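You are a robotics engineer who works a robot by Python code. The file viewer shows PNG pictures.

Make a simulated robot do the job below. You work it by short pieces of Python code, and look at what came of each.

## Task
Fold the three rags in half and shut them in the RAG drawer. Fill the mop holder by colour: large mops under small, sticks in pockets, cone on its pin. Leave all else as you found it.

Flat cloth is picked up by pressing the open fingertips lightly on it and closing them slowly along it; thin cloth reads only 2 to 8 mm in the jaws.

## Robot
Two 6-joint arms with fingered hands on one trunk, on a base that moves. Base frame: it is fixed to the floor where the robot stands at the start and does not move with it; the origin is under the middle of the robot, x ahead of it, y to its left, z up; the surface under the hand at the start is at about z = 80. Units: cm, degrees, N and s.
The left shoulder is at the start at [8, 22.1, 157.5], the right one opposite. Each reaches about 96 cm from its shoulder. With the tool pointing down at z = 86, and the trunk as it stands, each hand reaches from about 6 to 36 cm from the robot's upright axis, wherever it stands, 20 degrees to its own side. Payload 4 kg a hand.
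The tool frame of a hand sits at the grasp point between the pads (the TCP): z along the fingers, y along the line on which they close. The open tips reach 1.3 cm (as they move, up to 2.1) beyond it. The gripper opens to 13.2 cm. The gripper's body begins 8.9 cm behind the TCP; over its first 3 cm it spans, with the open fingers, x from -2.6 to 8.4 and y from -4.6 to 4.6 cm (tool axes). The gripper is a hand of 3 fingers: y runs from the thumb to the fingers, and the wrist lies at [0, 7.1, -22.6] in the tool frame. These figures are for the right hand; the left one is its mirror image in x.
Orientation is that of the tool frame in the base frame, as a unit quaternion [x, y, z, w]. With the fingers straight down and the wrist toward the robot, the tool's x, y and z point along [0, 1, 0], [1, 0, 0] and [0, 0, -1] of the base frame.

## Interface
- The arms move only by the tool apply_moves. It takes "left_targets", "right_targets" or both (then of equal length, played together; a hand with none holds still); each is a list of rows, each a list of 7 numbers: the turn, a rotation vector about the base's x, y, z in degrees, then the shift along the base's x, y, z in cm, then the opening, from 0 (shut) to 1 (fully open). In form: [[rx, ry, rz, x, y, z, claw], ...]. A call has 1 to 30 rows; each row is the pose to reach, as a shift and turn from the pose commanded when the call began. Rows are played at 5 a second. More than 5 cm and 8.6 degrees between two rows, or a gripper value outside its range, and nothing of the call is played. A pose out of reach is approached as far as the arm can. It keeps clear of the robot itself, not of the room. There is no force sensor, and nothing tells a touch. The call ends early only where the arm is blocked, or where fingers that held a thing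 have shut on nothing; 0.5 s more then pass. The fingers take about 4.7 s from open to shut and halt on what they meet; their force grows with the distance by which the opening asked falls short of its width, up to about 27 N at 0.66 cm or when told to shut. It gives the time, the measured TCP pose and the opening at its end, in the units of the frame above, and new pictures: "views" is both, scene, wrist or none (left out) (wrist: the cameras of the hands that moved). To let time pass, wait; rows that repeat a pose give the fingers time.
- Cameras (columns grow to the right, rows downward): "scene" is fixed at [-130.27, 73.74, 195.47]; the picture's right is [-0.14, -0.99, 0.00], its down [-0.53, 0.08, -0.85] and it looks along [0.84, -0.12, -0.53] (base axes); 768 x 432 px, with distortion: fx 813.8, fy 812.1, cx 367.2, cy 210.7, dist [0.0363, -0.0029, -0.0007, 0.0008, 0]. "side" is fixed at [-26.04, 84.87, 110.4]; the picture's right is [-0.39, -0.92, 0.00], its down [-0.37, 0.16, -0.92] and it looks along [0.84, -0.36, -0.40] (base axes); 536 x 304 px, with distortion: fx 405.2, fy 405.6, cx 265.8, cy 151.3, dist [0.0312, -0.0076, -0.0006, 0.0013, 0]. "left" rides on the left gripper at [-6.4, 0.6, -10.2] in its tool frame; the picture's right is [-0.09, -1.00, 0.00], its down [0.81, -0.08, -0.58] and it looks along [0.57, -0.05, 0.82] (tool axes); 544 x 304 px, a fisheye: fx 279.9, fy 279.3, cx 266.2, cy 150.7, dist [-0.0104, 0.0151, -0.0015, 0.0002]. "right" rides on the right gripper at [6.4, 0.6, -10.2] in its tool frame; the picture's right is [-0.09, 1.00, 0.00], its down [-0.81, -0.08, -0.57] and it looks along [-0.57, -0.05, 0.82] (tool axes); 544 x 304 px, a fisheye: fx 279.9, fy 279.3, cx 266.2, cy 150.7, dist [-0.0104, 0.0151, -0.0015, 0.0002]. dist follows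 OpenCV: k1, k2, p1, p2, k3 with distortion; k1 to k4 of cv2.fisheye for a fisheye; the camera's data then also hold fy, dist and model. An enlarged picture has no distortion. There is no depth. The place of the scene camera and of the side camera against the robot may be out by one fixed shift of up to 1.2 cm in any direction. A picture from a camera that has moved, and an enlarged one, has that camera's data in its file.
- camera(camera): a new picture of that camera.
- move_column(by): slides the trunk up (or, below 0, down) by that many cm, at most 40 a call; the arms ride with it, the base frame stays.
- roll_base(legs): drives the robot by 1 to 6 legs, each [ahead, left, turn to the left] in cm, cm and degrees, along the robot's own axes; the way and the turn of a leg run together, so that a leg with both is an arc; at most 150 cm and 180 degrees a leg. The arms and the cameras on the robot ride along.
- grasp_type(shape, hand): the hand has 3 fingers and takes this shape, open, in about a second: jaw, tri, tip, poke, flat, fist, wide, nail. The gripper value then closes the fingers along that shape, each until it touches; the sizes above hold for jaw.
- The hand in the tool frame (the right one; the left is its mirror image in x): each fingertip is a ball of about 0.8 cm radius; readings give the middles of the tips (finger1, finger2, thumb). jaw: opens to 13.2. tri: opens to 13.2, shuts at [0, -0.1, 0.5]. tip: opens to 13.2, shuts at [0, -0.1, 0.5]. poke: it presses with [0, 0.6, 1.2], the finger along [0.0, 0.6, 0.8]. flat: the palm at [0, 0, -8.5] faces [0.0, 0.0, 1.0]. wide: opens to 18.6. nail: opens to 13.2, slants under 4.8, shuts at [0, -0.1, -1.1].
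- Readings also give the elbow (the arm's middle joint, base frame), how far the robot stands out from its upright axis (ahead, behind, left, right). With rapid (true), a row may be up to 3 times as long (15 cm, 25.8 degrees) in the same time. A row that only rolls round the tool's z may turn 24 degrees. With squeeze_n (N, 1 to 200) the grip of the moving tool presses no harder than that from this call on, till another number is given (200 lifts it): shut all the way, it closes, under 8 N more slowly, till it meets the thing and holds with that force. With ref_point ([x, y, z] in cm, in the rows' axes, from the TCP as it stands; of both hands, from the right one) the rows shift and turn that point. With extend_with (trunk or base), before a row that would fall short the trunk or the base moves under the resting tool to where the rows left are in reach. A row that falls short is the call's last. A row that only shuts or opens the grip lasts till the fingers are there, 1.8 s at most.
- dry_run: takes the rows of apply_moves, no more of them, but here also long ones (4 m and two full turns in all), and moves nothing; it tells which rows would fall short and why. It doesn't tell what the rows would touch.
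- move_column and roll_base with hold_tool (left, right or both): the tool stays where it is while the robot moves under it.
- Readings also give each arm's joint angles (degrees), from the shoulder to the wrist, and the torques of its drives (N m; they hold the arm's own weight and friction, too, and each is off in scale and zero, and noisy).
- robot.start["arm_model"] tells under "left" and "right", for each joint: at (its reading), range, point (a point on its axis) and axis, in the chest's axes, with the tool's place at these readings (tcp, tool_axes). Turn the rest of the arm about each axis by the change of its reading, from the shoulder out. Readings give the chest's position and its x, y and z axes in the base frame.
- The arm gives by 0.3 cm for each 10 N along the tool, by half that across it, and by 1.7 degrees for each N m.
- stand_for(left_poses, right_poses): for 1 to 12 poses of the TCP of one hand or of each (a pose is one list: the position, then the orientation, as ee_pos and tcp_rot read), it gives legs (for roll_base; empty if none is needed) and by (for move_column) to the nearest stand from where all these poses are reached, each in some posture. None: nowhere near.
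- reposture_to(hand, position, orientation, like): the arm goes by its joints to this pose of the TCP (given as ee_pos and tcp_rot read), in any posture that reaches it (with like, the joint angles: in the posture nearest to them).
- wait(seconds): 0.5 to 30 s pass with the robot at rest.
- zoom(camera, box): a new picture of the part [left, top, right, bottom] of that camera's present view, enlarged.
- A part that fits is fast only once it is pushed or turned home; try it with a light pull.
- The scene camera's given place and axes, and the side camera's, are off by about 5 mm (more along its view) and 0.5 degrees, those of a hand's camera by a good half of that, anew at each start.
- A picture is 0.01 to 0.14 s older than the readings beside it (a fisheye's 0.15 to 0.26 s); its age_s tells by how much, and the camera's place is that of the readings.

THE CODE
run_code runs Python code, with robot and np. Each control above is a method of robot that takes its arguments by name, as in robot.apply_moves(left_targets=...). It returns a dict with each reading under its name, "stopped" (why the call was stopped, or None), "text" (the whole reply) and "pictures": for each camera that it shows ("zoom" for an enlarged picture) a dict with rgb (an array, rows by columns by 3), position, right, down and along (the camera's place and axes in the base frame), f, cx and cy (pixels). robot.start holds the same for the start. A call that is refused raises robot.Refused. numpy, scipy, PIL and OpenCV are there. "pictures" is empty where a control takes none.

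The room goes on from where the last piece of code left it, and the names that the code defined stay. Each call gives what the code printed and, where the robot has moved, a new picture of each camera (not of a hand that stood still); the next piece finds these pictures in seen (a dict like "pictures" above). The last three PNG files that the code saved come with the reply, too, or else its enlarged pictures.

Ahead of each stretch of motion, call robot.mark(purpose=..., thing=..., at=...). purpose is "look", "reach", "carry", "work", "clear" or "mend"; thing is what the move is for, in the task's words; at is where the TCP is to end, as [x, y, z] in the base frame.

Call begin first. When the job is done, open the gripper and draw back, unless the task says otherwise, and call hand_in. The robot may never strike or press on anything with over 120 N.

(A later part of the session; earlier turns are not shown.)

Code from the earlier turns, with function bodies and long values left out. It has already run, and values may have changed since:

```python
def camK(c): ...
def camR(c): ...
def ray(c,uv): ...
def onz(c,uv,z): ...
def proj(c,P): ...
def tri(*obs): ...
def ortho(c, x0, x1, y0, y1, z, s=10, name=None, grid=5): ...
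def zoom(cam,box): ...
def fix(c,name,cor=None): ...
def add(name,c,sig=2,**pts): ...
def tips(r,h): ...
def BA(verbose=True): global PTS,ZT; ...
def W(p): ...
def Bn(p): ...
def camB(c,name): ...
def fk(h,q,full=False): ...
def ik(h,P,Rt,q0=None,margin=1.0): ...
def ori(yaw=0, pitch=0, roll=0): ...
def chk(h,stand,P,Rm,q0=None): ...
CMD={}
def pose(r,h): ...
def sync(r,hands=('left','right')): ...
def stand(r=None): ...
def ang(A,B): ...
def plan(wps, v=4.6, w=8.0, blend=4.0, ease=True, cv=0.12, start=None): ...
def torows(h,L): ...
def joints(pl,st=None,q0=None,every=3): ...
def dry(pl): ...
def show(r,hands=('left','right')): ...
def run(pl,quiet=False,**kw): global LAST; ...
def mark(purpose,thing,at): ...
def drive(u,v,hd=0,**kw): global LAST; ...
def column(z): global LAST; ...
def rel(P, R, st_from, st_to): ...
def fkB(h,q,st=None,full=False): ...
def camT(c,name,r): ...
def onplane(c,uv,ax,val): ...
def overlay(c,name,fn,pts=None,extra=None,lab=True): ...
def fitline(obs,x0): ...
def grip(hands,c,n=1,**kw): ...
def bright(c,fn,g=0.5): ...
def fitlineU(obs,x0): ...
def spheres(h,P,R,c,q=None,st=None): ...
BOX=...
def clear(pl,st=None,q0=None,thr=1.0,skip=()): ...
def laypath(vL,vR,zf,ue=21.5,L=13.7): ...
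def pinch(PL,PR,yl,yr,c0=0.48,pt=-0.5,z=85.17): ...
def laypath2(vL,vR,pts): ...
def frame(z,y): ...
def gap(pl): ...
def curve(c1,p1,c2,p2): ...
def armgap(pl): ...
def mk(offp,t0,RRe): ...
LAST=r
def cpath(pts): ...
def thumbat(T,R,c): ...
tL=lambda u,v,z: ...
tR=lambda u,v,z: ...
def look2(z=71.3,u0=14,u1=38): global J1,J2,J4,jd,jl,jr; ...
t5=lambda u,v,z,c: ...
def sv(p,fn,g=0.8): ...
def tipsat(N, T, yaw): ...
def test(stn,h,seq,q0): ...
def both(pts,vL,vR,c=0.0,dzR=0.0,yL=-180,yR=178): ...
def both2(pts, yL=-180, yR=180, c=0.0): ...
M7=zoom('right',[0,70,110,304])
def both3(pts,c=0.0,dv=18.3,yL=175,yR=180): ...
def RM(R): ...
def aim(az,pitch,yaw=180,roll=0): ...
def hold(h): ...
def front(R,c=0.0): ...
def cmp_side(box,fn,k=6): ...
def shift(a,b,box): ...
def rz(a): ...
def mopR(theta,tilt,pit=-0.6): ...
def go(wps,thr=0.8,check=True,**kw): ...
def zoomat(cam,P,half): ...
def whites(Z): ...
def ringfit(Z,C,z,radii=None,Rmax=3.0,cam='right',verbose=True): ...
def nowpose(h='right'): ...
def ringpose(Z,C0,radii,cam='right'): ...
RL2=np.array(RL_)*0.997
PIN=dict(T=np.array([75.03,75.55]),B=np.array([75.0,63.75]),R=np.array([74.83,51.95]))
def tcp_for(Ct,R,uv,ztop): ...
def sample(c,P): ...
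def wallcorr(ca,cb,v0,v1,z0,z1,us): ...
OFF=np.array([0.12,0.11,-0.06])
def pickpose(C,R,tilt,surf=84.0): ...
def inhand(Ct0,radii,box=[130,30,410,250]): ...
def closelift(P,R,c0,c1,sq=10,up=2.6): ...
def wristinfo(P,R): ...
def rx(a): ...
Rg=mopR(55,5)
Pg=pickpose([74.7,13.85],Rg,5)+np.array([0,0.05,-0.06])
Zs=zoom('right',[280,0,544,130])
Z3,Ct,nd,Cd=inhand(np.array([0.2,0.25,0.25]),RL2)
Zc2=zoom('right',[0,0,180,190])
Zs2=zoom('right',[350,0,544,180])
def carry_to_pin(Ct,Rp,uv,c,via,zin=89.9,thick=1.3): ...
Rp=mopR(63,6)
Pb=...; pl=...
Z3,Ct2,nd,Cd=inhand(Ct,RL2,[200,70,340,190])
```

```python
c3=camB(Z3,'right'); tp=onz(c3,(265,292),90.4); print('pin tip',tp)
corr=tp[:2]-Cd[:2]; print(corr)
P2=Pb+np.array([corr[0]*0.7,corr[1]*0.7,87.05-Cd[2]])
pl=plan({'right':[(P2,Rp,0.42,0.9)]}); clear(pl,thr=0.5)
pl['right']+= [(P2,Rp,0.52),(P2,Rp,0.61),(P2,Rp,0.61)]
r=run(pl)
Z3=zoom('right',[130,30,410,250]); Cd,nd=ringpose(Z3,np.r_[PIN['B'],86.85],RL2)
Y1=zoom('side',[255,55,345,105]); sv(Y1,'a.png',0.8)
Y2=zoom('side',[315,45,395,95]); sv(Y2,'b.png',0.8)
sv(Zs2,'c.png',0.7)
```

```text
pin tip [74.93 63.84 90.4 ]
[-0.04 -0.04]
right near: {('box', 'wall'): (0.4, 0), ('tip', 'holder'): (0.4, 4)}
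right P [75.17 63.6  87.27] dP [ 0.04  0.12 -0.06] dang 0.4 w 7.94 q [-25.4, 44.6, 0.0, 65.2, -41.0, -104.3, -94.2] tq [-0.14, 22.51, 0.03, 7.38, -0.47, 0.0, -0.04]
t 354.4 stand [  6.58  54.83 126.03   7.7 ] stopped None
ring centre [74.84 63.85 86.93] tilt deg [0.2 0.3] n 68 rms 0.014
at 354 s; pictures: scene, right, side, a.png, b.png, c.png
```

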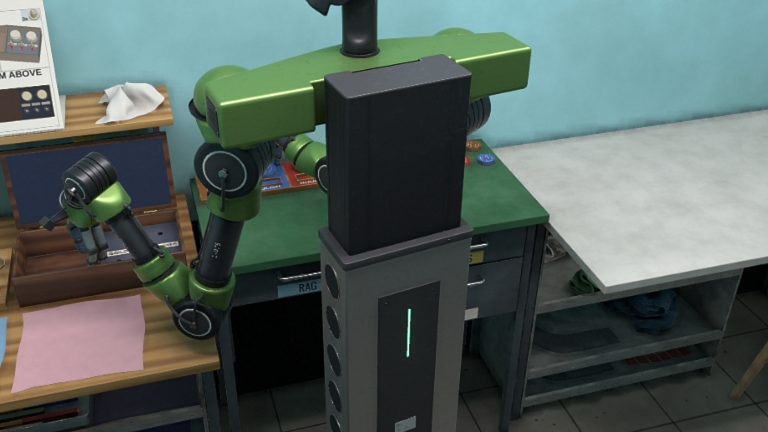

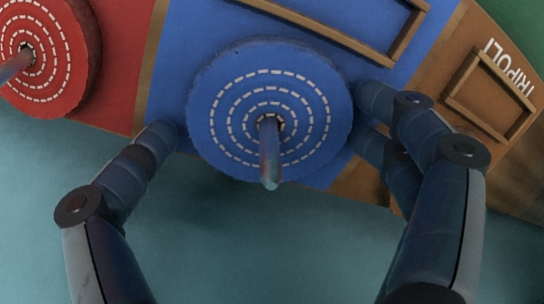

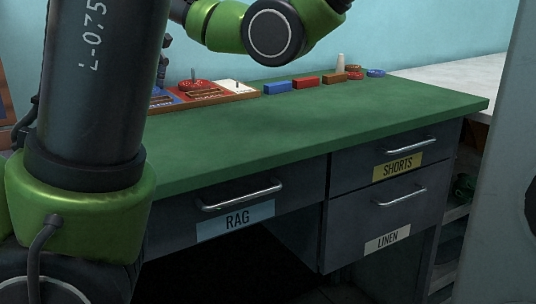

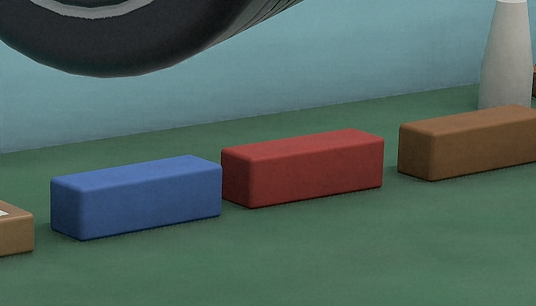

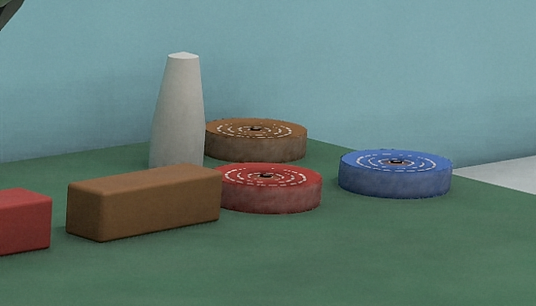

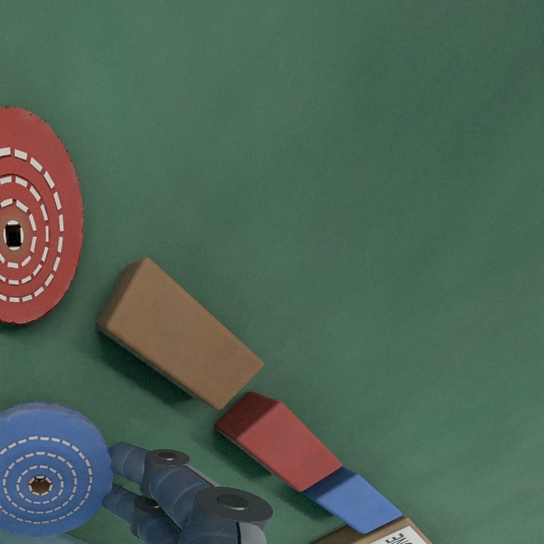

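```python
cs2=camB(Zs2,'right'); y1=camB(Y1,'side'); y2=camB(Y2,'side'); c7=camB(M7,'right'); cs=camB(Zs,'right')
for nm,ob in [('T fr',((cs2,(146,257)),(y2,(223,172)))),('T br',((cs2,(105,326)),(y2,(185,163)))),('T fl',((cs2,(264,365)),(y2,(101,194)))),('T bl',((cs2,(221,408)),(y2,(67,183)))),
              ('R fr',((cs2,(279,400)),(y1,(384,137)))),('R br',((cs2,(236,441)),(y1,(355,128)))),('R fl',((cs2,(342,467)),(y1,(250,161)))),('R bl',((cs2,(303,491)),(y1,(221,149)))),
              ('B fr',((c7,(251,185)),(y1,(222,165)))),('B br',((c7,(192,196)),(y1,(192,154)))),('B fl',((cs2,(402,513)),(y1,(82,191)))),('B bl',((cs2,(368,533)),(y1,(51,177)),(c7,(333,318))))]:
    p_,e_=tri(*ob); print(nm,np.round(p_,2),e_)
cc2=camB(Zc2,'right')
print('sR',tri((cs2,(14,236)),(y2,(266,175)))); print('sT',tri((cc2,(263,149)),(y2,(255,128)))); print('cone top',tri((cc2,(418,301)),(y2,(183,55))))
print('sB',onz(y2,(396,161),85.05))
ortho(cc2,70,80,-3,10,85.05,40,'a.png',1)
```

```text
T fr [65.61 12.87 86.05] [0.12, 0.12]
T br [67.78 12.95 86.04] [0.03, 0.03]
T fl [65.43 19.71 86.03] [0.06, 0.06]
T bl [67.48 19.76 86.08] [0.01, 0.01]
R fr [65.92 21.83 86.07] [0.01, 0.01]
R br [68.05 21.83 86.12] [0.13, 0.13]
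R fl [66.03 28.85 86.03] [0.09, 0.09]
R bl [68.03 28.82 86.07] [0.03, 0.03]
B fr [65.69 30.37 85.99] [0.09, 0.09]
B br [67.76 30.44 86.08] [0.04, 0.04]
B fl [65.64 37.19 85.97] [0.0, 0.0]
B bl [67.69 37.27 86.11] [0.07, 0.06, 0.08]
sR (array([67.27,  8.7 , 85.07]), [0.14, 0.14])
sT (array([74.79,  2.19, 85.11]), [0.1, 0.1])
cone top (array([74.35,  7.49, 89.17]), [0.06, 0.06])
sB [66.18  1.56 85.05]
at 354 s; pictures: a.png
```

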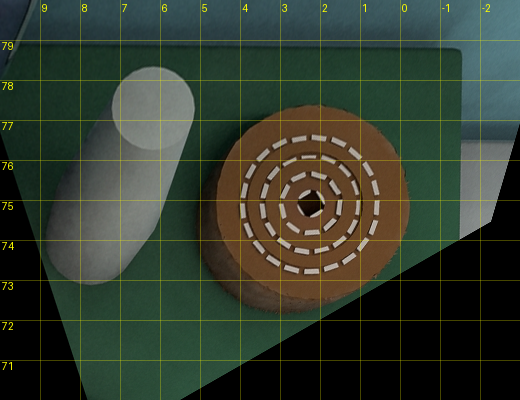

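```python
BOX.pop('stk'); BOX['sT']=([65.4,12.85,84],[67.8,19.8,86.1]); BOX['sR']=([65.9,21.8,84],[68.1,28.85,86.1]); BOX['sB']=([65.6,30.35,84],[67.8,37.3,86.1])
BOX.pop('cone')
CONE=np.array([74.4,7.45])
def conegap(pl):
    m=(99,)
    for i,p in enumerate(pl['right']):
        sp=spheres('right',p[0]+OFF,p[1],p[2]); pts=[(s[0],s[1],s[2]) for s in sp]
        for a_,b_ in zip(sp[:11],sp[1:12]):
            if a_[0]!='root': pts.append((a_[0]+'+',(a_[1]+b_[1])/2,(a_[2]+b_[2])/2))
        for nm,c_,r_ in pts:
            zz=np.clip(c_[2],84,89.17); rc_=np.interp(zz,[84,86,89.17],[1.38,1.3,0.75]); dr=max(0,np.linalg.norm(c_[:2]-CONE)-rc_)
            m=min(m,(round(np.hypot(dr,c_[2]-zz)-r_,2),nm,i))
    print('cone gap',m)
P_=ringfit(Zc2,[74.9,2.2],85.08,None,2.1)
Rg=mopR(140,1.5); Pg=pickpose([67.27,8.7],Rg,1.5)+np.array([0,0,-0.04]); print(Pg)
P=CMD['right'][0].copy()
pl=plan({'right':[(np.array([P[0]-0.15,P[1],93.4]),Rp,0.6,2.4),(np.array([70.0,46.0,92.5]),mopR(85,8),0.5,4.5),(np.array([67.5,20.0,90.3]),mopR(130,3),0.43,4.5),(Pg+[0,0.3,3.4],Rg,0.43,3.0),(Pg+[0,0,1.8],Rg,0.43,1.6)]},blend=2.5)
clear(pl,thr=1.2); joints(pl); conegap(pl); dry(pl)
```

```text
[0.26 0.28 0.31 0.35 0.67 0.67 0.68 0.71 0.72 0.75 0.75 0.78 0.78 1.13 1.13 1.14 1.15 1.16 1.16 1.16 1.18 1.19 1.22 1.22 1.23 1.23 1.23 1.26 1.6  1.61 1.62
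 1.62 1.63 1.63 1.64 1.64 1.65 1.65 1.66 1.7  1.7  1.72 1.72 1.73 1.73 1.74 1.74 1.74 1.75]
[67.11  8.4  85.44]
right near: {('box', 'wall'): (0.5, 0), ('tip', 'sT'): (1.1, 18)}
right 19 rows maxerr 9.89 maxstep 7 min [ -26.   25.   65.  -48. -114. -100.] max [  30.   47.   99.  -42. -105.  -83.] end [  30.   37.   73.  -42. -114.  -83.]
cone gap (np.float64(2.4), 'tip', 18)
right hand would fall short: row 5, 6, 7, 8, 9, 10, 11, 12, 13, 14, 15, 16, 17, 18, 19 (row 5: joint 5 at its end (1 is at the shoulder); short by 2.2 cm and 3.0 degrees; the last pose is in reach with the trunk moved by 15.0 cm; with extend_with the robot looks for a place from which the rows are in reach)
right fingertips at the last pose, as now bent (base frame): [[67.3, 23.5, 86.7], [69.1, 21.9, 86.7], [61.8, 15.3, 86.7]]
at 354 s; pictures: scene, side
```

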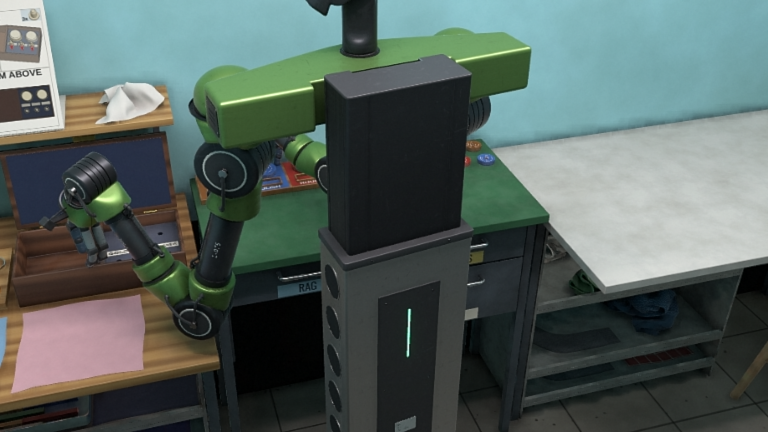

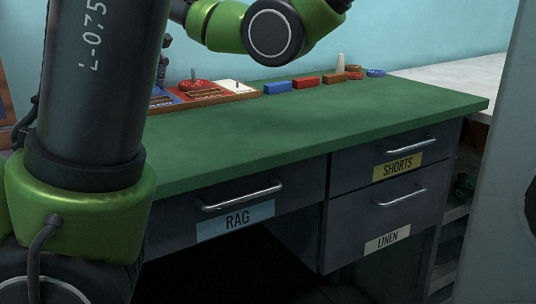

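```python
Rg=mopR(52,2); Pg=pickpose([66.12,1.68],Rg,2)+np.array([0,0,-0.04]); print(Pg)
P=CMD['right'][0].copy()
mark('reach','small blue mop',Pg)
pl=plan({'right':[(np.array([P[0]-0.15,P[1],93.4]),Rp,0.6,2.4),(np.array([71.0,46.0,93.3]),mopR(54,7),0.5,4.6),(np.array([67.0,14.0,91.0]),mopR(52,3),0.44,4.6),(Pg+[0,0.4,3.4],Rg,0.44,3.0),(Pg+[0,0,2.0],Rg,0.44,1.4)]},blend=2.5)
pl['right']+=[pl['right'][-1]]
clear(pl,thr=1.2); joints(pl); conegap(pl)
r=run(pl)
Z1=zoom('right',[170,40,360,200]); sv(Z1,'a.png',0.8)
P_=ringfit(Z1,[66.12,1.68],85.08,None,2.1)
```

```text
[66.19  1.53 85.45]
right near: {('box', 'wall'): (0.5, 0)}
right 22 rows maxerr 0.00 maxstep 9 min [ -26.   24.   65.  -43. -110. -162.] max [ 40.  47. 111. -11. -85. -95.] end [  40.   28.   95.  -11.  -85. -162.]
cone gap (np.float64(3.67), 'tip', 15)
right P [66.3   1.62 87.39] dP [ 0.11  0.1  -0.06] dang 0.3 w 5.82 q [40.1, 28.0, 0.0, 94.9, -11.0, -85.0, -162.0] tq [-0.66, 18.08, -0.1, 7.3, -0.15, 0.37, 0.03]
t 359.6 stand [  6.58  54.83 126.03   7.7 ] stopped None
[0.17 0.26 0.41 0.45 0.56 0.6  0.64 0.69 0.73 0.81 0.83 0.87 0.9  1.02 1.02 1.04 1.06 1.09 1.11 1.16 1.2  1.23 1.26 1.28 1.29 1.33 1.33 1.34 1.49 1.52 1.53
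 1.54 1.54 1.59 1.61 1.62 1.65 1.66 1.69 1.72 1.73 1.74 1.78 1.79 1.81 1.82 1.83 1.84 1.85]
at 360 s; pictures: scene, right, side, a.png
```

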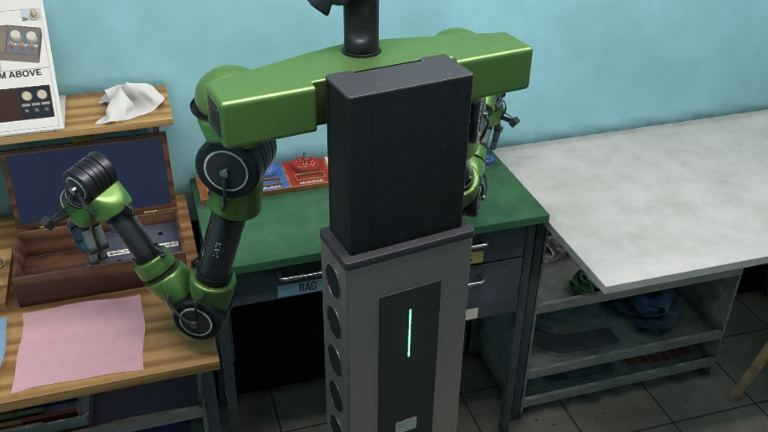

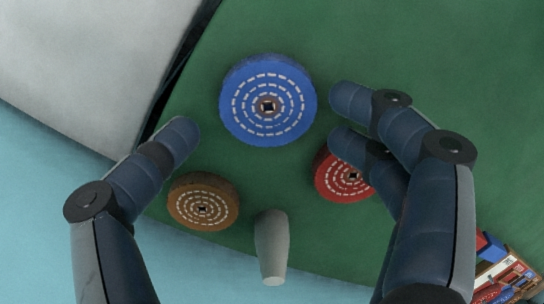

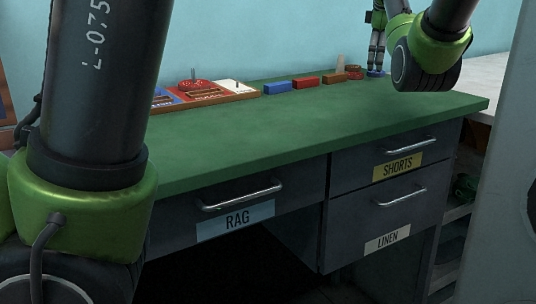

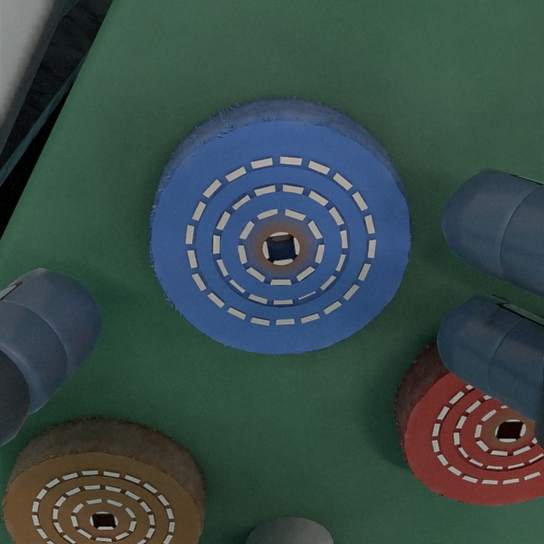

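```python
RS=np.array([0.735,1.185,1.68])
C,s=ringfit(Z1,[66.1,1.85],85.08,RS)
C,s=ringfit(Z1,[66.25,1.75],85.08,RS)
c1=camB(Z1,'right'); print(onz(c1,(281,248),85.08))
Zt=zoom('right',[155,160,310,300]); sv(Zt,'a.png',0.8)
ct=camB(Zt,'right'); ortho(ct,70,80,-1,10,84.0,40,'b.png',1)
Zr=zoom('right',[300,130,400,215]); sv(Zr,'c.png',0.8)
```

```text
centre [66.09  1.84] scale 0.9979 n 45 rms 0.014
centre [66.09  1.84] scale 0.9979 n 45 rms 0.014
[66.09  1.85 85.08]
at 360 s; pictures: a.png, b.png, c.png
```

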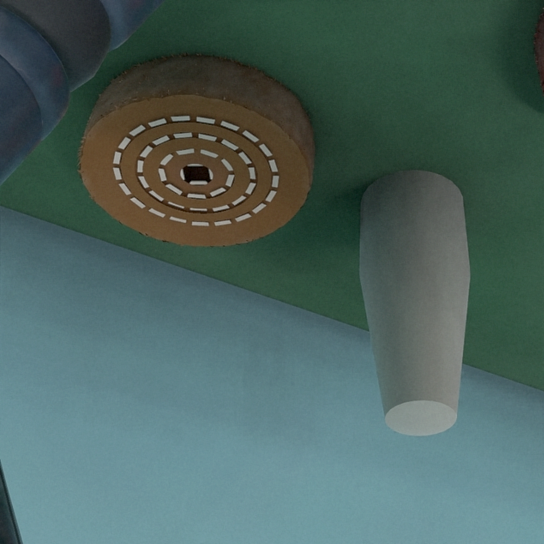

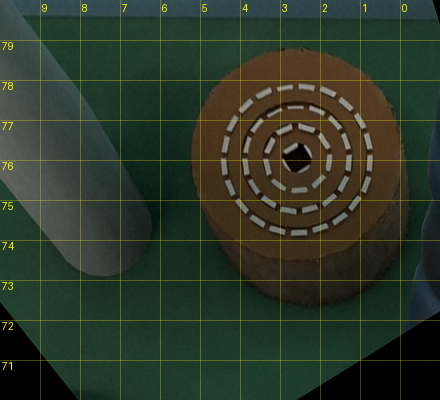

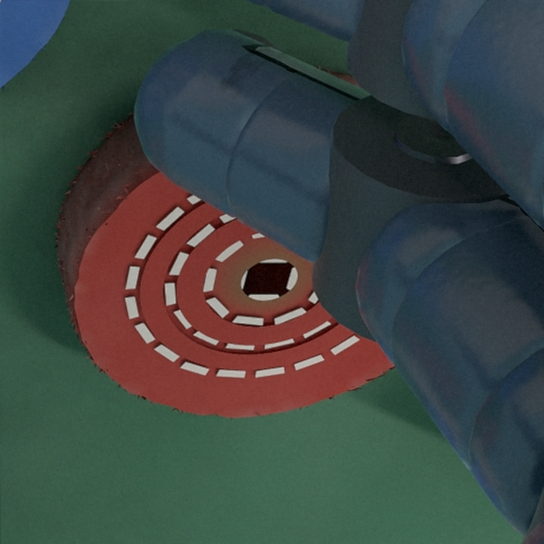

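```python
RS=RS*0.998
CsT,_=ringfit(Zt,[74.85,2.2],85.08,RS); print('sR',onz(camB(Zr,'right'),(269,279),85.08),'cone top',tri((ct,(421,418)),(cc2,(418,301)),(y2,(183,55))))
Pg=pickpose([66.09,1.84],Rg,2)+np.array([0,0,-0.06])
pl=plan({'right':[(Pg,Rg,0.44,0.8)]})
r=run(pl); print([np.round(Bn(t),2) for t in tips(LAST,'right')])
r=closelift(Pg,Rg,0.44,0.26)
Z3,Ct,nd,Cd=inhand(np.array([0.15,0.2,0.4]),RS,[180,50,360,200]); sv(Z3,'a.png',0.8)
```

```text
centre [74.78  2.21] scale 1.002 n 45 rms 0.013
sR [67.22  8.72 85.08] cone top (array([74.35,  7.48, 89.15]), [0.03, 0.06, 0.05])
right P [66.26  1.79 85.51] dP [0.1  0.11 0.08] dang 0.2 w 5.8 q [39.9, 26.6, 0.0, 93.8, -11.2, -82.4, -161.4] tq [-0.75, 16.18, -0.05, 6.25, -0.04, 0.23, 0.06]
t 360.8 stand [  6.58  54.83 126.04   7.7 ] stopped None
[array([63.06,  3.96, 85.03]), array([64.95,  5.41, 85.04]), array([68.64, -1.26, 85.13])]
right P [66.1   1.86 87.93] dP [ 0.09  0.17 -0.1 ] dang 0.2 w 4.23 q [40.0, 28.0, 0.0, 96.0, -11.1, -86.0, -162.2] tq [-0.31, 19.07, -0.1, 7.07, -0.07, 0.37, -0.02]
t 363.3 stand [  6.58  54.83 126.03   7.7 ] stopped None
ring centre [65.81  1.84 87.51] tilt deg [-0.3  0.8] n 45 rms 0.012
in hand [0.25 0.15 0.41] [[1.23, 2.95, 0.52], [-1.25, 2.79, 0.45], [-0.06, -2.97, 0.41]] 4.23
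at 363 s; pictures: scene, right, side, a.png
```

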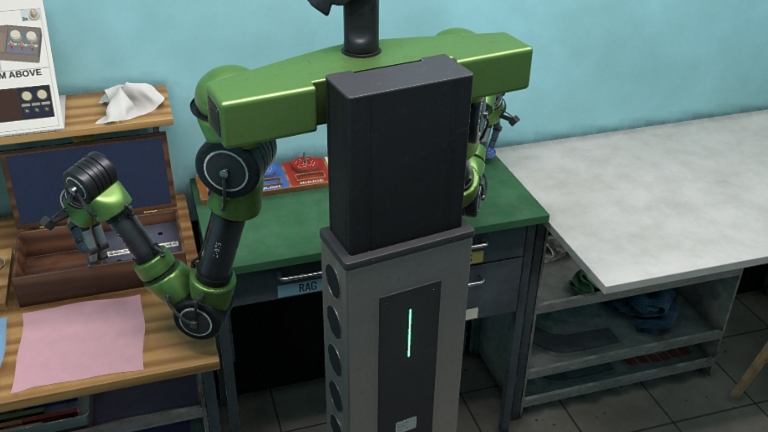

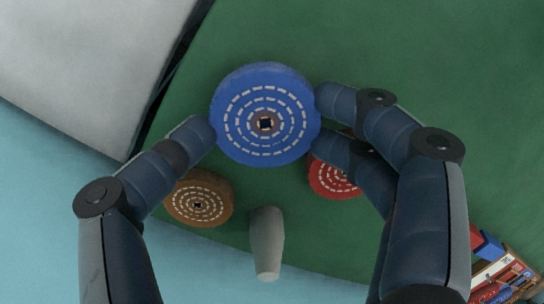

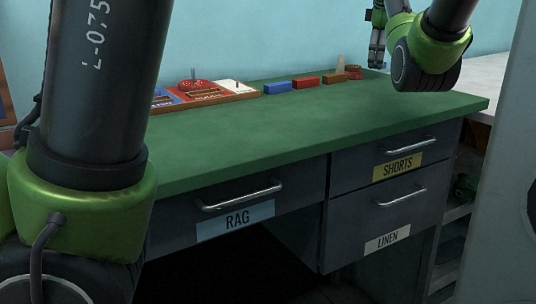

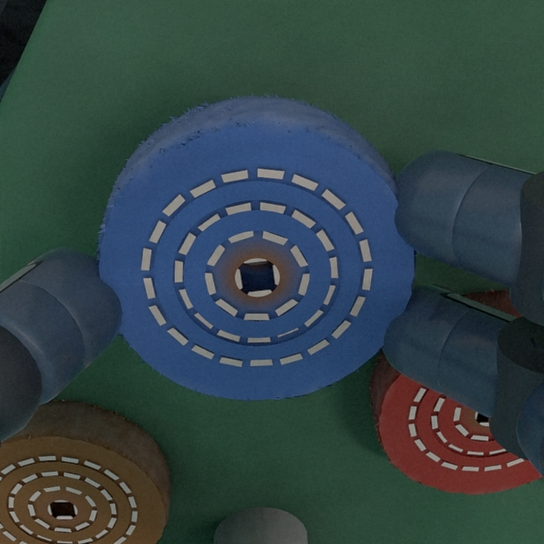

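```python
PIN['B']=np.array([74.93,63.82])
Rp=mopR(52,3.5)
mark('carry','small blue mop',[75.2,63.7,88.4])
pl,Pb=carry_to_pin(Ct,Rp,PIN['B'],0.26,[(np.array([66.8,9.0,90.8]),mopR(52,3),0.26,3.0),(np.array([70.5,42.0,92.6]),mopR(50,6),0.26,4.6),(np.array([74.0,58.0,93.6]),mopR(52,4),0.26,4.0)],thick=1.1)
clear(pl,thr=1.2); joints(pl); conegap(pl); print(len(pl['right']))
r=run(pl)
Z3,Ct2,nd,Cd=inhand(Ct,RS,[215,75,320,170]); sv(Z3,'a.png',0.8)
```

```text
right near: {('box', 'wall'): (0.4, 26), ('k2', 'wall'): (1.2, 26)}
right 27 rows maxerr 0.00 maxstep 6 min [ -25.   24.   67.  -41. -107. -162.] max [  38.   48.  110.  -12.  -87. -107.] end [ -25.   46.   67.  -40. -103. -107.]
cone gap (np.float64(4.37), 'tip', 2)
27
right P [75.16 63.87 90.29] dP [ 0.07  0.14 -0.09] dang 0.1 w 4.21 q [-25.4, 45.7, 0.0, 68.3, -40.1, -102.7, -106.6] tq [-0.52, 22.57, -0.01, 7.18, -0.48, -0.07, -0.09]
t 369.7 stand [  6.58  54.83 126.04   7.7 ] stopped None
ring centre [74.85 63.8  89.93] tilt deg [-1.3 -0. ] n 76 rms 0.012
in hand [0.31 0.13 0.34] [[1.23, 2.95, 0.52], [-1.25, 2.79, 0.45], [-0.06, -2.97, 0.41]] 4.21
at 370 s; pictures: scene, right, side, a.png
```

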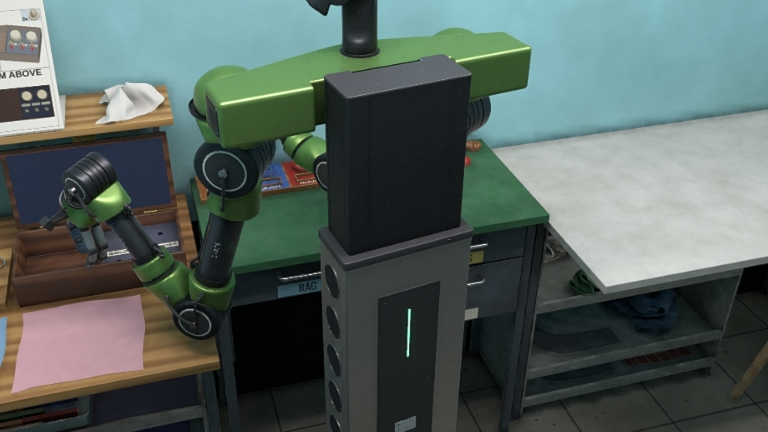

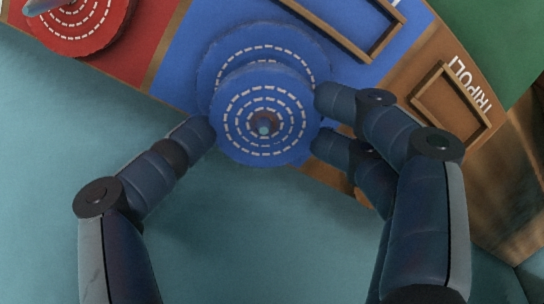

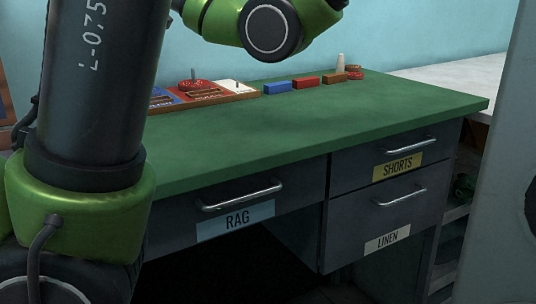

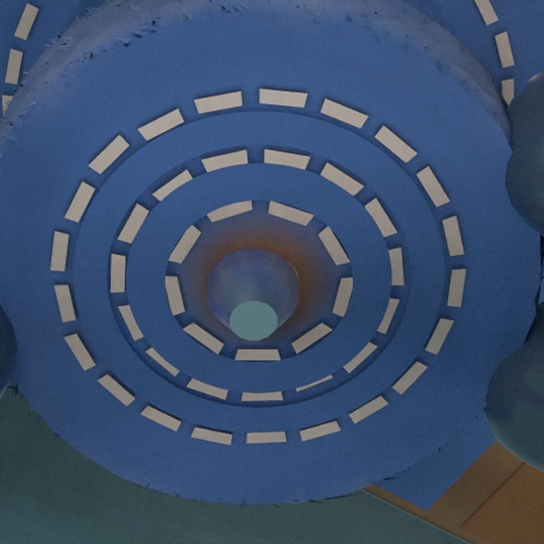

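```python
c3=camB(Z3,'right'); tp=onz(c3,(253,320),90.4); print('pin tip',tp)
Pn,Rn=nowpose(); Cd=Pn+Rn@Ct
corr=tp[:2]-Cd[:2]; print(corr)
def seat(Pb,Cd,corr,zring,c0,c1):
    P2=Pb+np.array([corr[0]*0.7,corr[1]*0.7,zring-Cd[2]])
    pl=plan({'right':[(P2,Rp,c0,0.8)]}); clear(pl,thr=0.5)
    pl['right']+= [(P2,Rp,(c0+c1)/2),(P2,Rp,c1),(P2,Rp,c1)]
    return run(pl)
r=seat(Pb,Cd,corr,88.08,0.26,0.42)
Z3=zoom('right',[180,50,360,200]); sv(Z3,'a.png',0.8)
Cd,nd=ringpose(Z3,np.r_[PIN['B'],87.95],RS)
for th,ti in ((38,3),(40,3),(42,3)):
    Rg=mopR(th,ti); Pg=pickpose([74.78,2.21],Rg,ti)+np.array([0,0,-0.05])-Rg[:,1]*0.05
    pl={'right':[(Pg+[0,0,dz],Rg,0.41) for dz in (6,4,3,2,1,0)]}; print(th,Pg); clear(pl,thr=1.0); joints(pl); conegap(pl)
```

```text
pin tip [74.92 63.79 90.4 ]
[ 0.04 -0.06]
right near: {('box', 'wall'): (0.3, 3)}
right P [75.15 63.81 88.53] dP [ 0.04  0.12 -0.07] dang 0.0 w 5.54 q [-25.3, 44.8, 0.0, 67.1, -39.8, -101.0, -105.2] tq [-0.15, 22.66, -0.02, 7.44, -0.42, 0.1, -0.01]
t 371.8 stand [  6.58  54.83 126.04   7.7 ] stopped None
ring centre [74.93 63.78 88.09] tilt deg [-0.1  0.8] n 41 rms 0.012
38 [74.89  2.07 85.46]
right near: {('k2', 'wall'): (-0.0, 5), ('tip', 'top'): (0.1, 5)}
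right 6 rows maxerr 0.00 maxstep 3 min [  37.   37.   75.   -3.  -81. -171.] max [  37.   41.   80.   -3.  -73. -170.] end [  37.   37.   75.   -3.  -73. -170.]
cone gap (np.float64(0.42), 'tip', 5)
40 [74.89  2.06 85.46]
right near: {('k2', 'wall'): (0.1, 5), ('tip', 'top'): (0.1, 5)}
right 6 rows maxerr 0.00 maxstep 3 min [  37.   37.   75.   -5.  -81. -169.] max [  37.   41.   80.   -5.  -73. -168.] end [  37.   37.   75.   -5.  -73. -168.]
cone gap (np.float64(0.31), 'tip', 5)
42 [74.89  2.06 85.46]
right near: {('k2', 'wall'): (0.2, 0), ('box', 'wall'): (0.9, 0), ('tip', 'top'): (0.1, 5)}
right 6 rows maxerr 0.00 maxstep 3 min [  36.   37.   75.   -6.  -81. -167.] max [  37.   41.   80.   -6.  -73. -166.] end [  37.   37.   75.   -6.  -73. -166.]
cone gap (np.float64(0.21), 'tip', 5)
at 372 s; pictures: scene, right, side, a.png
```

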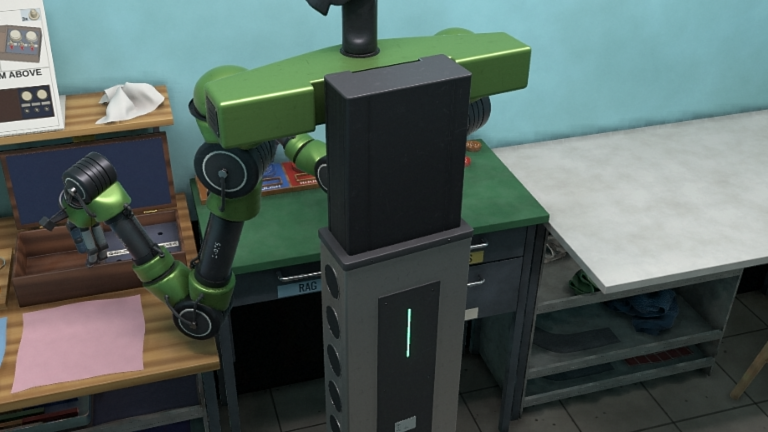

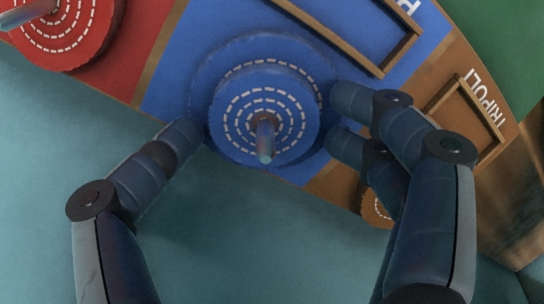

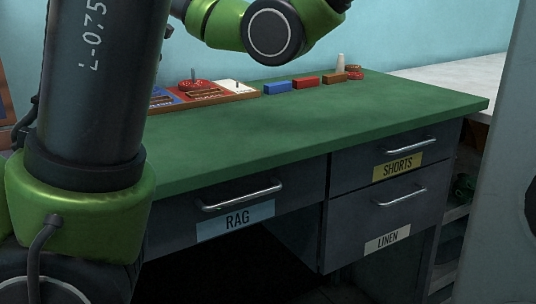

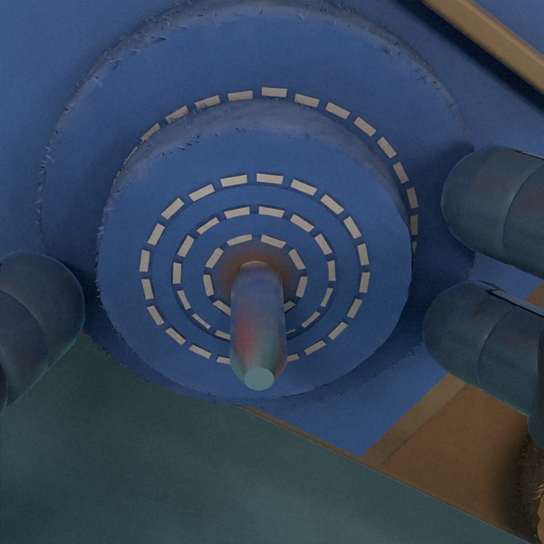

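```python
CONE=np.array([74.33,7.46])
Rg=mopR(41,3); Pg=pickpose([74.78,2.21],Rg,3)+np.array([0,0,-0.06])-Rg[:,1]*0.05
P=CMD['right'][0].copy()
mark('reach','small brown mop',Pg)
pl=plan({'right':[(np.array([P[0]-0.2,P[1],93.3]),Rp,0.42,2.2),(np.array([72.0,46.0,93.3]),mopR(48,7),0.42,4.6),(np.array([73.0,12.0,93.0]),mopR(42,4),0.41,4.6),(Pg+[-0.1,0,6.4],Rg,0.41,3.0),(Pg+[0,0,2.0],Rg,0.41,1.2)]},blend=1.5)
pl['right']+=[pl['right'][-1]]
clear(pl,thr=1.0); joints(pl); conegap(pl)
r=run(pl)
Z1=zoom('right',[170,40,440,200]); sv(Z1,'a.png',0.8)
C,s=ringfit(Z1,[74.78,2.21],85.08,RS)
print([np.round(Bn(t),2) for t in tips(LAST,'right')])
Z2=zoom('side',[315,35,395,95]); sv(Z2,'b.png',0.8)
```

```text
right near: {('k2', 'wall'): (0.1, 21), ('box', 'wall'): (0.4, 0)}
right 23 rows maxerr 0.00 maxstep 10 min [ -26.   28.   67.  -41. -106. -168.] max [  37.   47.  105.   -6.  -76. -106.] end [  37.   38.   77.   -6.  -76. -167.]
cone gap (np.float64(0.44), 'tip', 21)
right P [74.99  2.16 87.36] dP [ 0.1   0.1  -0.09] dang 0.2 w 5.45 q [36.8, 38.1, 0.0, 77.4, -5.6, -76.3, -167.1] tq [-0.53, 21.14, -0.07, 7.74, -0.09, 0.38, 0.05]
t 377.4 stand [  6.58  54.83 126.03   7.7 ] stopped None
centre [74.83  2.18] scale 0.9975 n 45 rms 0.013
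[array([71.56,  3.58, 86.81]), array([73.15,  5.47, 87.05]), array([77.67, -0.19, 86.94])]
at 377 s; pictures: scene, right, side, a.png, b.png
```

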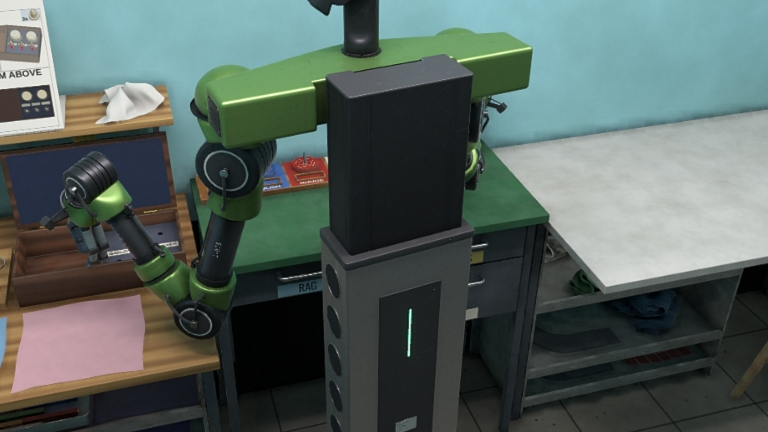

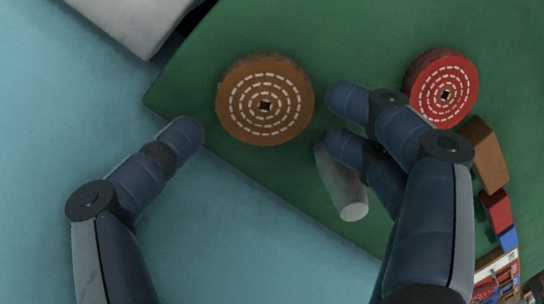

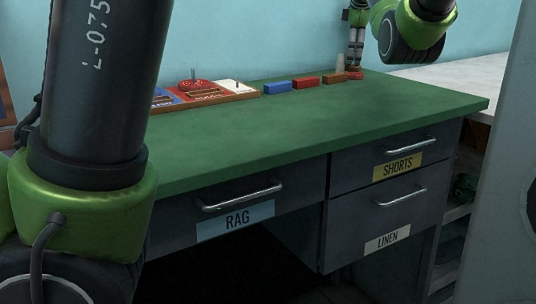

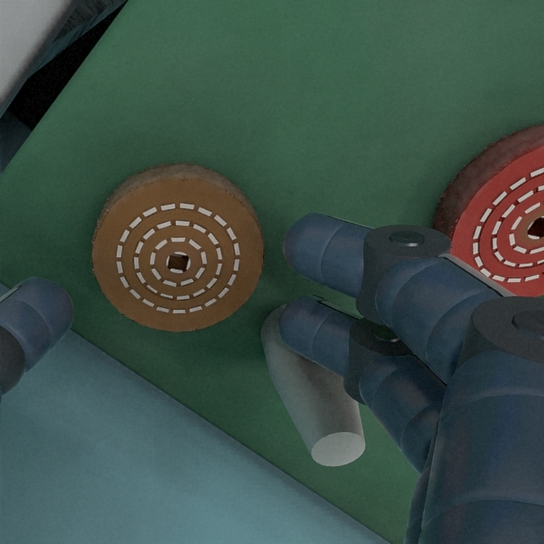

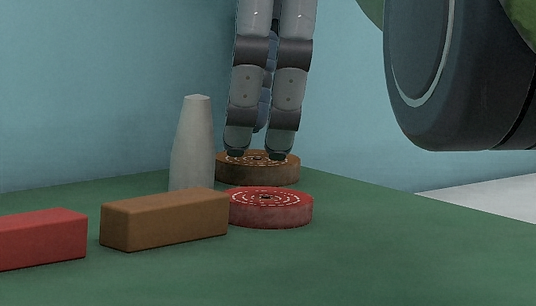

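```python
Pg=Pg+np.array([0.02,-0.04,0])
pl=plan({'right':[(Pg,Rg,0.41,0.8)]})
r=run(pl); print([np.round(Bn(t),2) for t in tips(LAST,'right')])
r=closelift(Pg,Rg,0.41,0.26)
Z3,Ct,nd,Cd=inhand(np.array([0.2,0.15,0.4]),RS,[180,50,360,200]); sv(Z3,'a.png',0.8)
Z2=zoom('side',[315,35,395,95]); sv(Z2,'b.png',0.8)
```

```text
right P [74.96  2.13 85.52] dP [0.05 0.11 0.07] dang 0.2 w 5.47 q [36.8, 37.1, 0.0, 75.8, -5.6, -73.8, -166.9] tq [-0.4, 19.49, -0.14, 6.3, -0.13, 0.41, 0.04]
t 378.6 stand [  6.58  54.83 126.04   7.7 ] stopped None
[array([71.53,  3.55, 84.97]), array([73.12,  5.44, 85.21]), array([77.64, -0.22, 85.1 ])]
right P [74.83  2.16 87.95] dP [ 0.07  0.14 -0.1 ] dang 0.2 w 4.37 q [36.8, 38.1, 0.0, 78.3, -5.5, -77.2, -167.3] tq [-0.46, 22.25, -0.13, 7.51, -0.01, 0.39, -0.01]
t 381.1 stand [  6.58  54.83 126.03   7.7 ] stopped None
ring centre [74.61  2.18 87.5 ] tilt deg [-0.5 -0. ] n 45 rms 0.013
in hand [0.16 0.17 0.44] [[1.23, 3.03, 0.55], [-1.2, 2.81, 0.51], [0.02, -2.88, 0.3]] 4.37
at 381 s; pictures: scene, right, side, a.png, b.png
```

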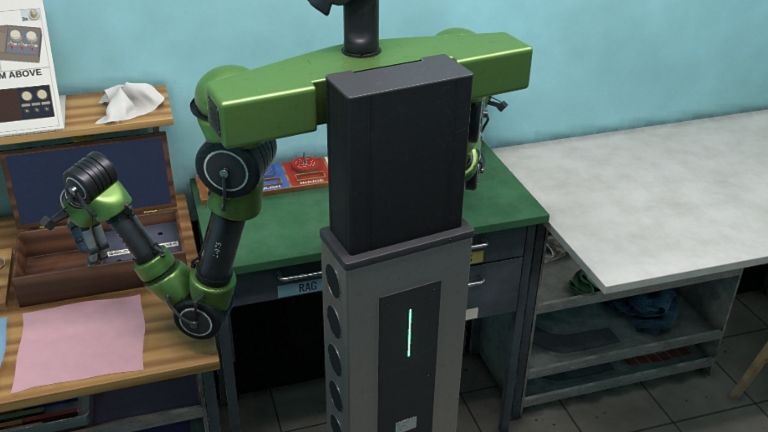

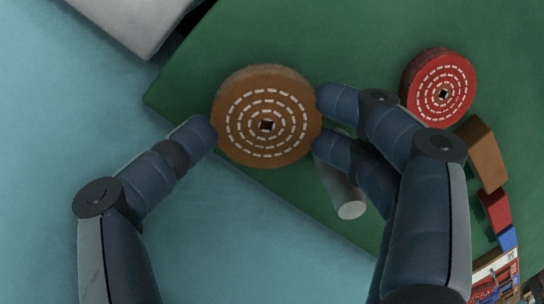

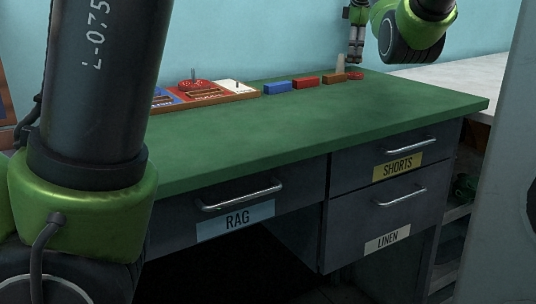

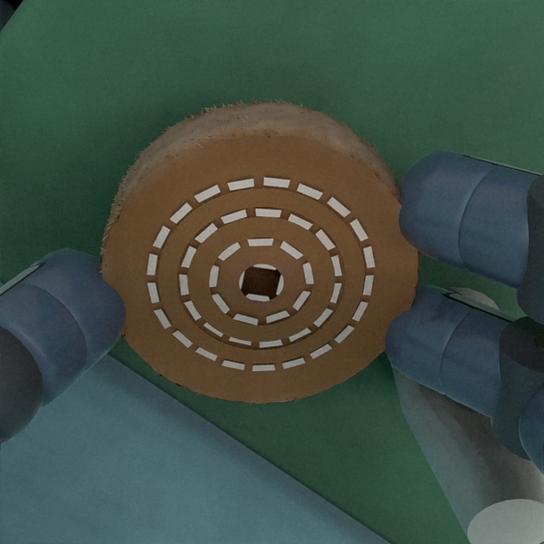

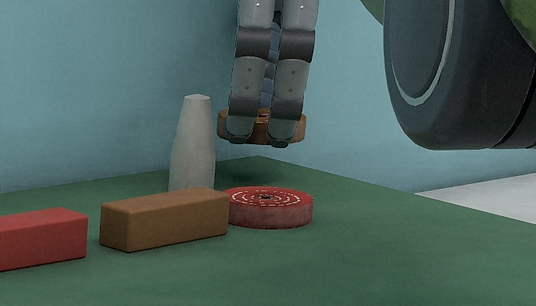

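```python
q0=np.array([-33,56,0,43,-38,-95,-85.])
for th,ti,rl in ((48,4.5,2.5),(45,4.5,2.5),(46,4,2)):
    R_=rx(rl)@mopR(th,ti); print(th,ti,rl,wristinfo(tcp_for(Ct,R_,PIN['T'],88.1),R_))
Rp=rx(2.5)@mopR(46,4.5)
pl,Pb=carry_to_pin(Ct,Rp,PIN['T'],0.26,[(np.array([73.8,2.3,92.0]),mopR(42,3),0.26,2.2),(np.array([72.5,14.0,93.0]),mopR(44,4),0.26,4.0),(np.array([71.8,46.0,93.8]),mopR(45,7),0.26,4.6),(np.array([74.2,70.0,93.9]),Rp,0.26,4.2)],thick=1.1)
clear(pl,thr=1.2); joints(pl); conegap(pl); print(len(pl['right']))
```

```text
48 4.5 2.5 (array([-33,  58,   0,  41, -37, -92, -93]), 0.0, array([ 69.3,  78.4, 111.3]), array([-0.44,  0.67, -0.6 ]), np.float64(84.7))
45 4.5 2.5 (array([-33,  57,   0,  43, -37, -90, -96]), 0.0, array([ 69.1,  78.1, 111.3]), array([-0.44,  0.68, -0.59]), np.float64(84.4))
46 4 2 (array([-33,  59,   0,  40, -38, -91, -95]), 0.0, array([ 69.4,  78.6, 111.2]), array([-0.45,  0.66, -0.6 ]), np.float64(84.84))
right near: {('k2', 'wall'): (0.8, 21), ('box', 'wall'): (0.8, 29)}
right 30 rows maxerr 0.00 maxstep 8 min [ -33.   28.   45.  -38. -105. -168.] max [ 37.  59. 106.  -6. -79. -97.] end [-33.  57.  45. -37. -93. -97.]
cone gap (np.float64(1.16), 'tip', 0)
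30
at 381 s; pictures: none, as the robot has not moved
```

```python
mark('carry','small brown mop',[75.2,75.5,88.5])
r=run(pl)
Z3,Ct2,nd,Cd=inhand(Ct,RS,[180,50,360,200]); sv(Z3,'a.png',0.8)
```

```text
right P [75.24 75.63 90.36] dP [ 0.13  0.2  -0.05] dang 0.4 w 4.37 q [-32.6, 57.3, 0.0, 46.2, -37.0, -93.8, -96.7] tq [-0.96, 24.59, -0.12, 7.37, -0.04, -0.05, -0.03]
t 387.7 stand [  6.58  54.83 126.03   7.7 ] stopped None
ring centre [75.03 75.7  89.93] tilt deg [-1.5 -3.6] n 45 rms 0.013
in hand [0.15 0.17 0.43] [[1.23, 3.03, 0.55], [-1.2, 2.81, 0.51], [0.02, -2.88, 0.3]] 4.37
at 388 s; pictures: scene, right, side, a.png
```

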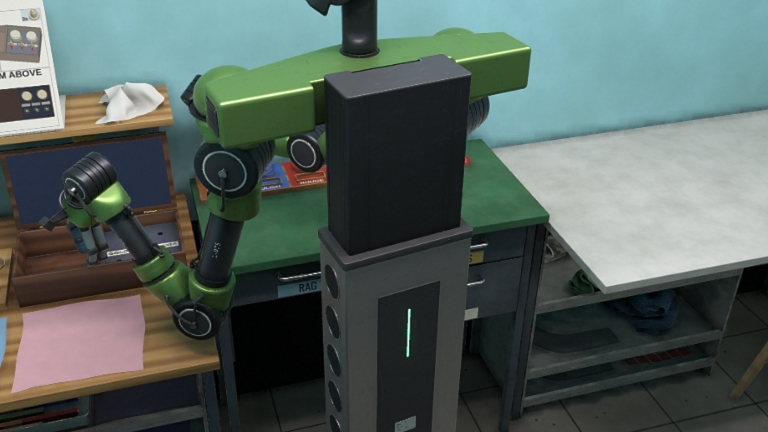

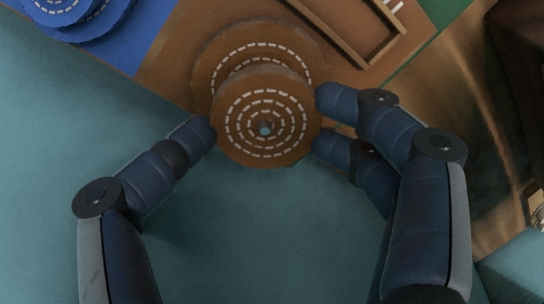

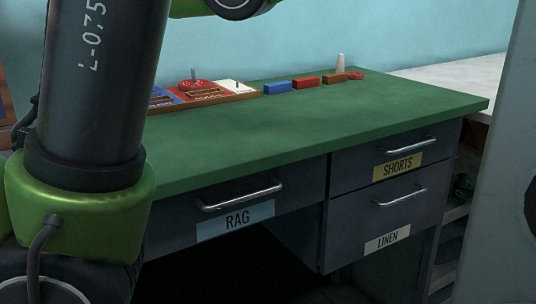

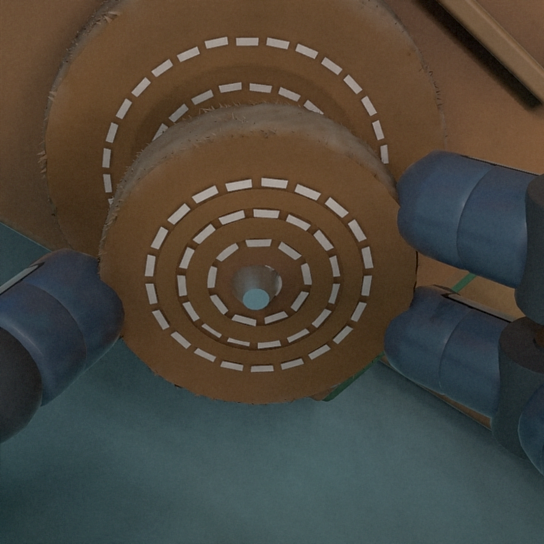

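```python
c3=camB(Z3,'right'); tp=onz(c3,(255,299),90.4); print('pin tip',tp)
corr=tp[:2]-Cd[:2]; print(corr)
r=seat(Pb,Cd,corr,88.25,0.26,0.42)
Z3=zoom('right',[180,50,360,200]); sv(Z3,'a.png',0.8)
Cd,nd=ringpose(Z3,np.r_[PIN['T'],88.05],RS)
tasks=[('sRpick',(67.25,8.7,85.5),mopR(28,1)),('sRup',(67.25,8.7,91),mopR(28,1)),('sRplace',(75,52,93.3),mopR(48,4)),('Tpick',(66.6,16.3,86.1),mopR(2,0)),('Tup',(66.6,18,90),mopR(2,0)),('Tplace',(68.95,73.8,87.7),mopR(0,0)),('Thover',(68.95,73.8,90.5),mopR(0,0)),('mid',(65,45,91),mopR(0,0)),('cone',(74.33,7.46,87),mopR(55,3)),('conepin',(70.3,43,92),mopR(55,3))]
for stn in ([9,40,126,6],[11,38,126,8],[12,36,126,10],[12,34,126,10],[14,32,126,10],[14,30,126,12]):
    out=[]
    for nm,P,R_ in tasks:
        q,e=chk('right',np.array(stn,float),np.array(P,float),R_,np.array([-10,30,0,90,-20,-90,-140.])); out.append(f"{nm}:{q[1]:.0f},{q[3]:.0f},{q[5]:.0f},{q[6]:.0f}"+(f"!{e:.1f}" if e>0.02 else ''))
    print(stn,' '.join(out))
```

```text
pin tip [75.05 75.6  90.4 ]
[ 0.01 -0.1 ]
right near: {}
right P [75.19 75.49 88.64] dP [ 0.07  0.13 -0.09] dang 0.4 w 5.52 q [-32.5, 56.5, 0.0, 44.9, -36.9, -92.1, -95.5] tq [0.31, 25.58, -0.08, 6.98, -0.4, 0.18, 0.0]
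t 390.9 stand [  6.58  54.83 126.03   7.7 ] stopped None
ring centre [75.05 75.66 88.04] tilt deg [ 0.1 -0.3] n 41 rms 0.012
[9, 40, 126, 6] sRpick:14,113,-89,-165 sRup:19,117,-97,-167 sRplace:47,70,-105,-109 Tpick:11,117,-89,-171!4.8 Tup:15,120,-95,-171!4.2 Tplace:64,28,-69,-122 Thover:63,34,-73,-125 mid:24,108,-97,-155 cone:26,97,-92,-140 conepin:35,91,-113,-114
[11, 38, 126, 8] sRpick:10,118,-91,-164 sRup:15,122,-100,-166 sRplace:45,74,-108,-109 Tpick:8,122,-90,-171!4.0 Tup:12,125,-97,-171!3.4 Tplace:62,31,-72,-121 Thover:62,36,-76,-124 mid:23,110,-99,-153 cone:22,103,-95,-140 conepin:33,94,-114,-113!1.1
[12, 36, 126, 10] sRpick:8,122,-92,-163 sRup:13,126,-101,-165 sRplace:45,75,-109,-107 Tpick:6,125,-91,-171!3.1 Tup:10,128,-98,-171!2.5 Tplace:64,28,-71,-118 Thover:63,33,-75,-121 mid:22,111,-101,-151 cone:20,107,-97,-139 conepin:31,95,-114,-112!2.0
[12, 34, 126, 10] sRpick:7,122,-92,-161 sRup:13,126,-102,-163 sRplace:47,70,-109,-105 Tpick:6,125,-91,-171!1.9 Tup:10,127,-98,-171!1.4 Tplace:72,12,-64,-112!0.8 Thover:74,12,-66,-114!0.3 mid:24,108,-100,-150 cone:20,108,-98,-137 conepin:33,92,-114,-110!2.1
[14, 32, 126, 10] sRpick:4,126,-94,-158 sRup:10,130,-103,-161 sRplace:47,70,-110,-103 Tpick:4,128,-93,-171!0.7 Tup:8,130,-100,-171!0.2 Tplace:72,12,-65,-110!1.3 Thover:74,12,-67,-112!0.8 mid:24,108,-101,-147 cone:17,112,-100,-136 conepin:32,92,-114,-108!3.1
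[14, 30, 126, 12] sRpick:4,127,-95,-157 sRup:9,131,-104,-160 sRplace:48,68,-110,-101 Tpick:3,128,-93,-170 Tup:8,131,-100,-170 Tplace:72,12,-65,-109!2.1 Thover:74,12,-67,-110!1.7 mid:25,107,-101,-146 cone:16,113,-101,-135 conepin:33,91,-114,-106!3.4
at 391 s; pictures: scene, right, side, a.png
```

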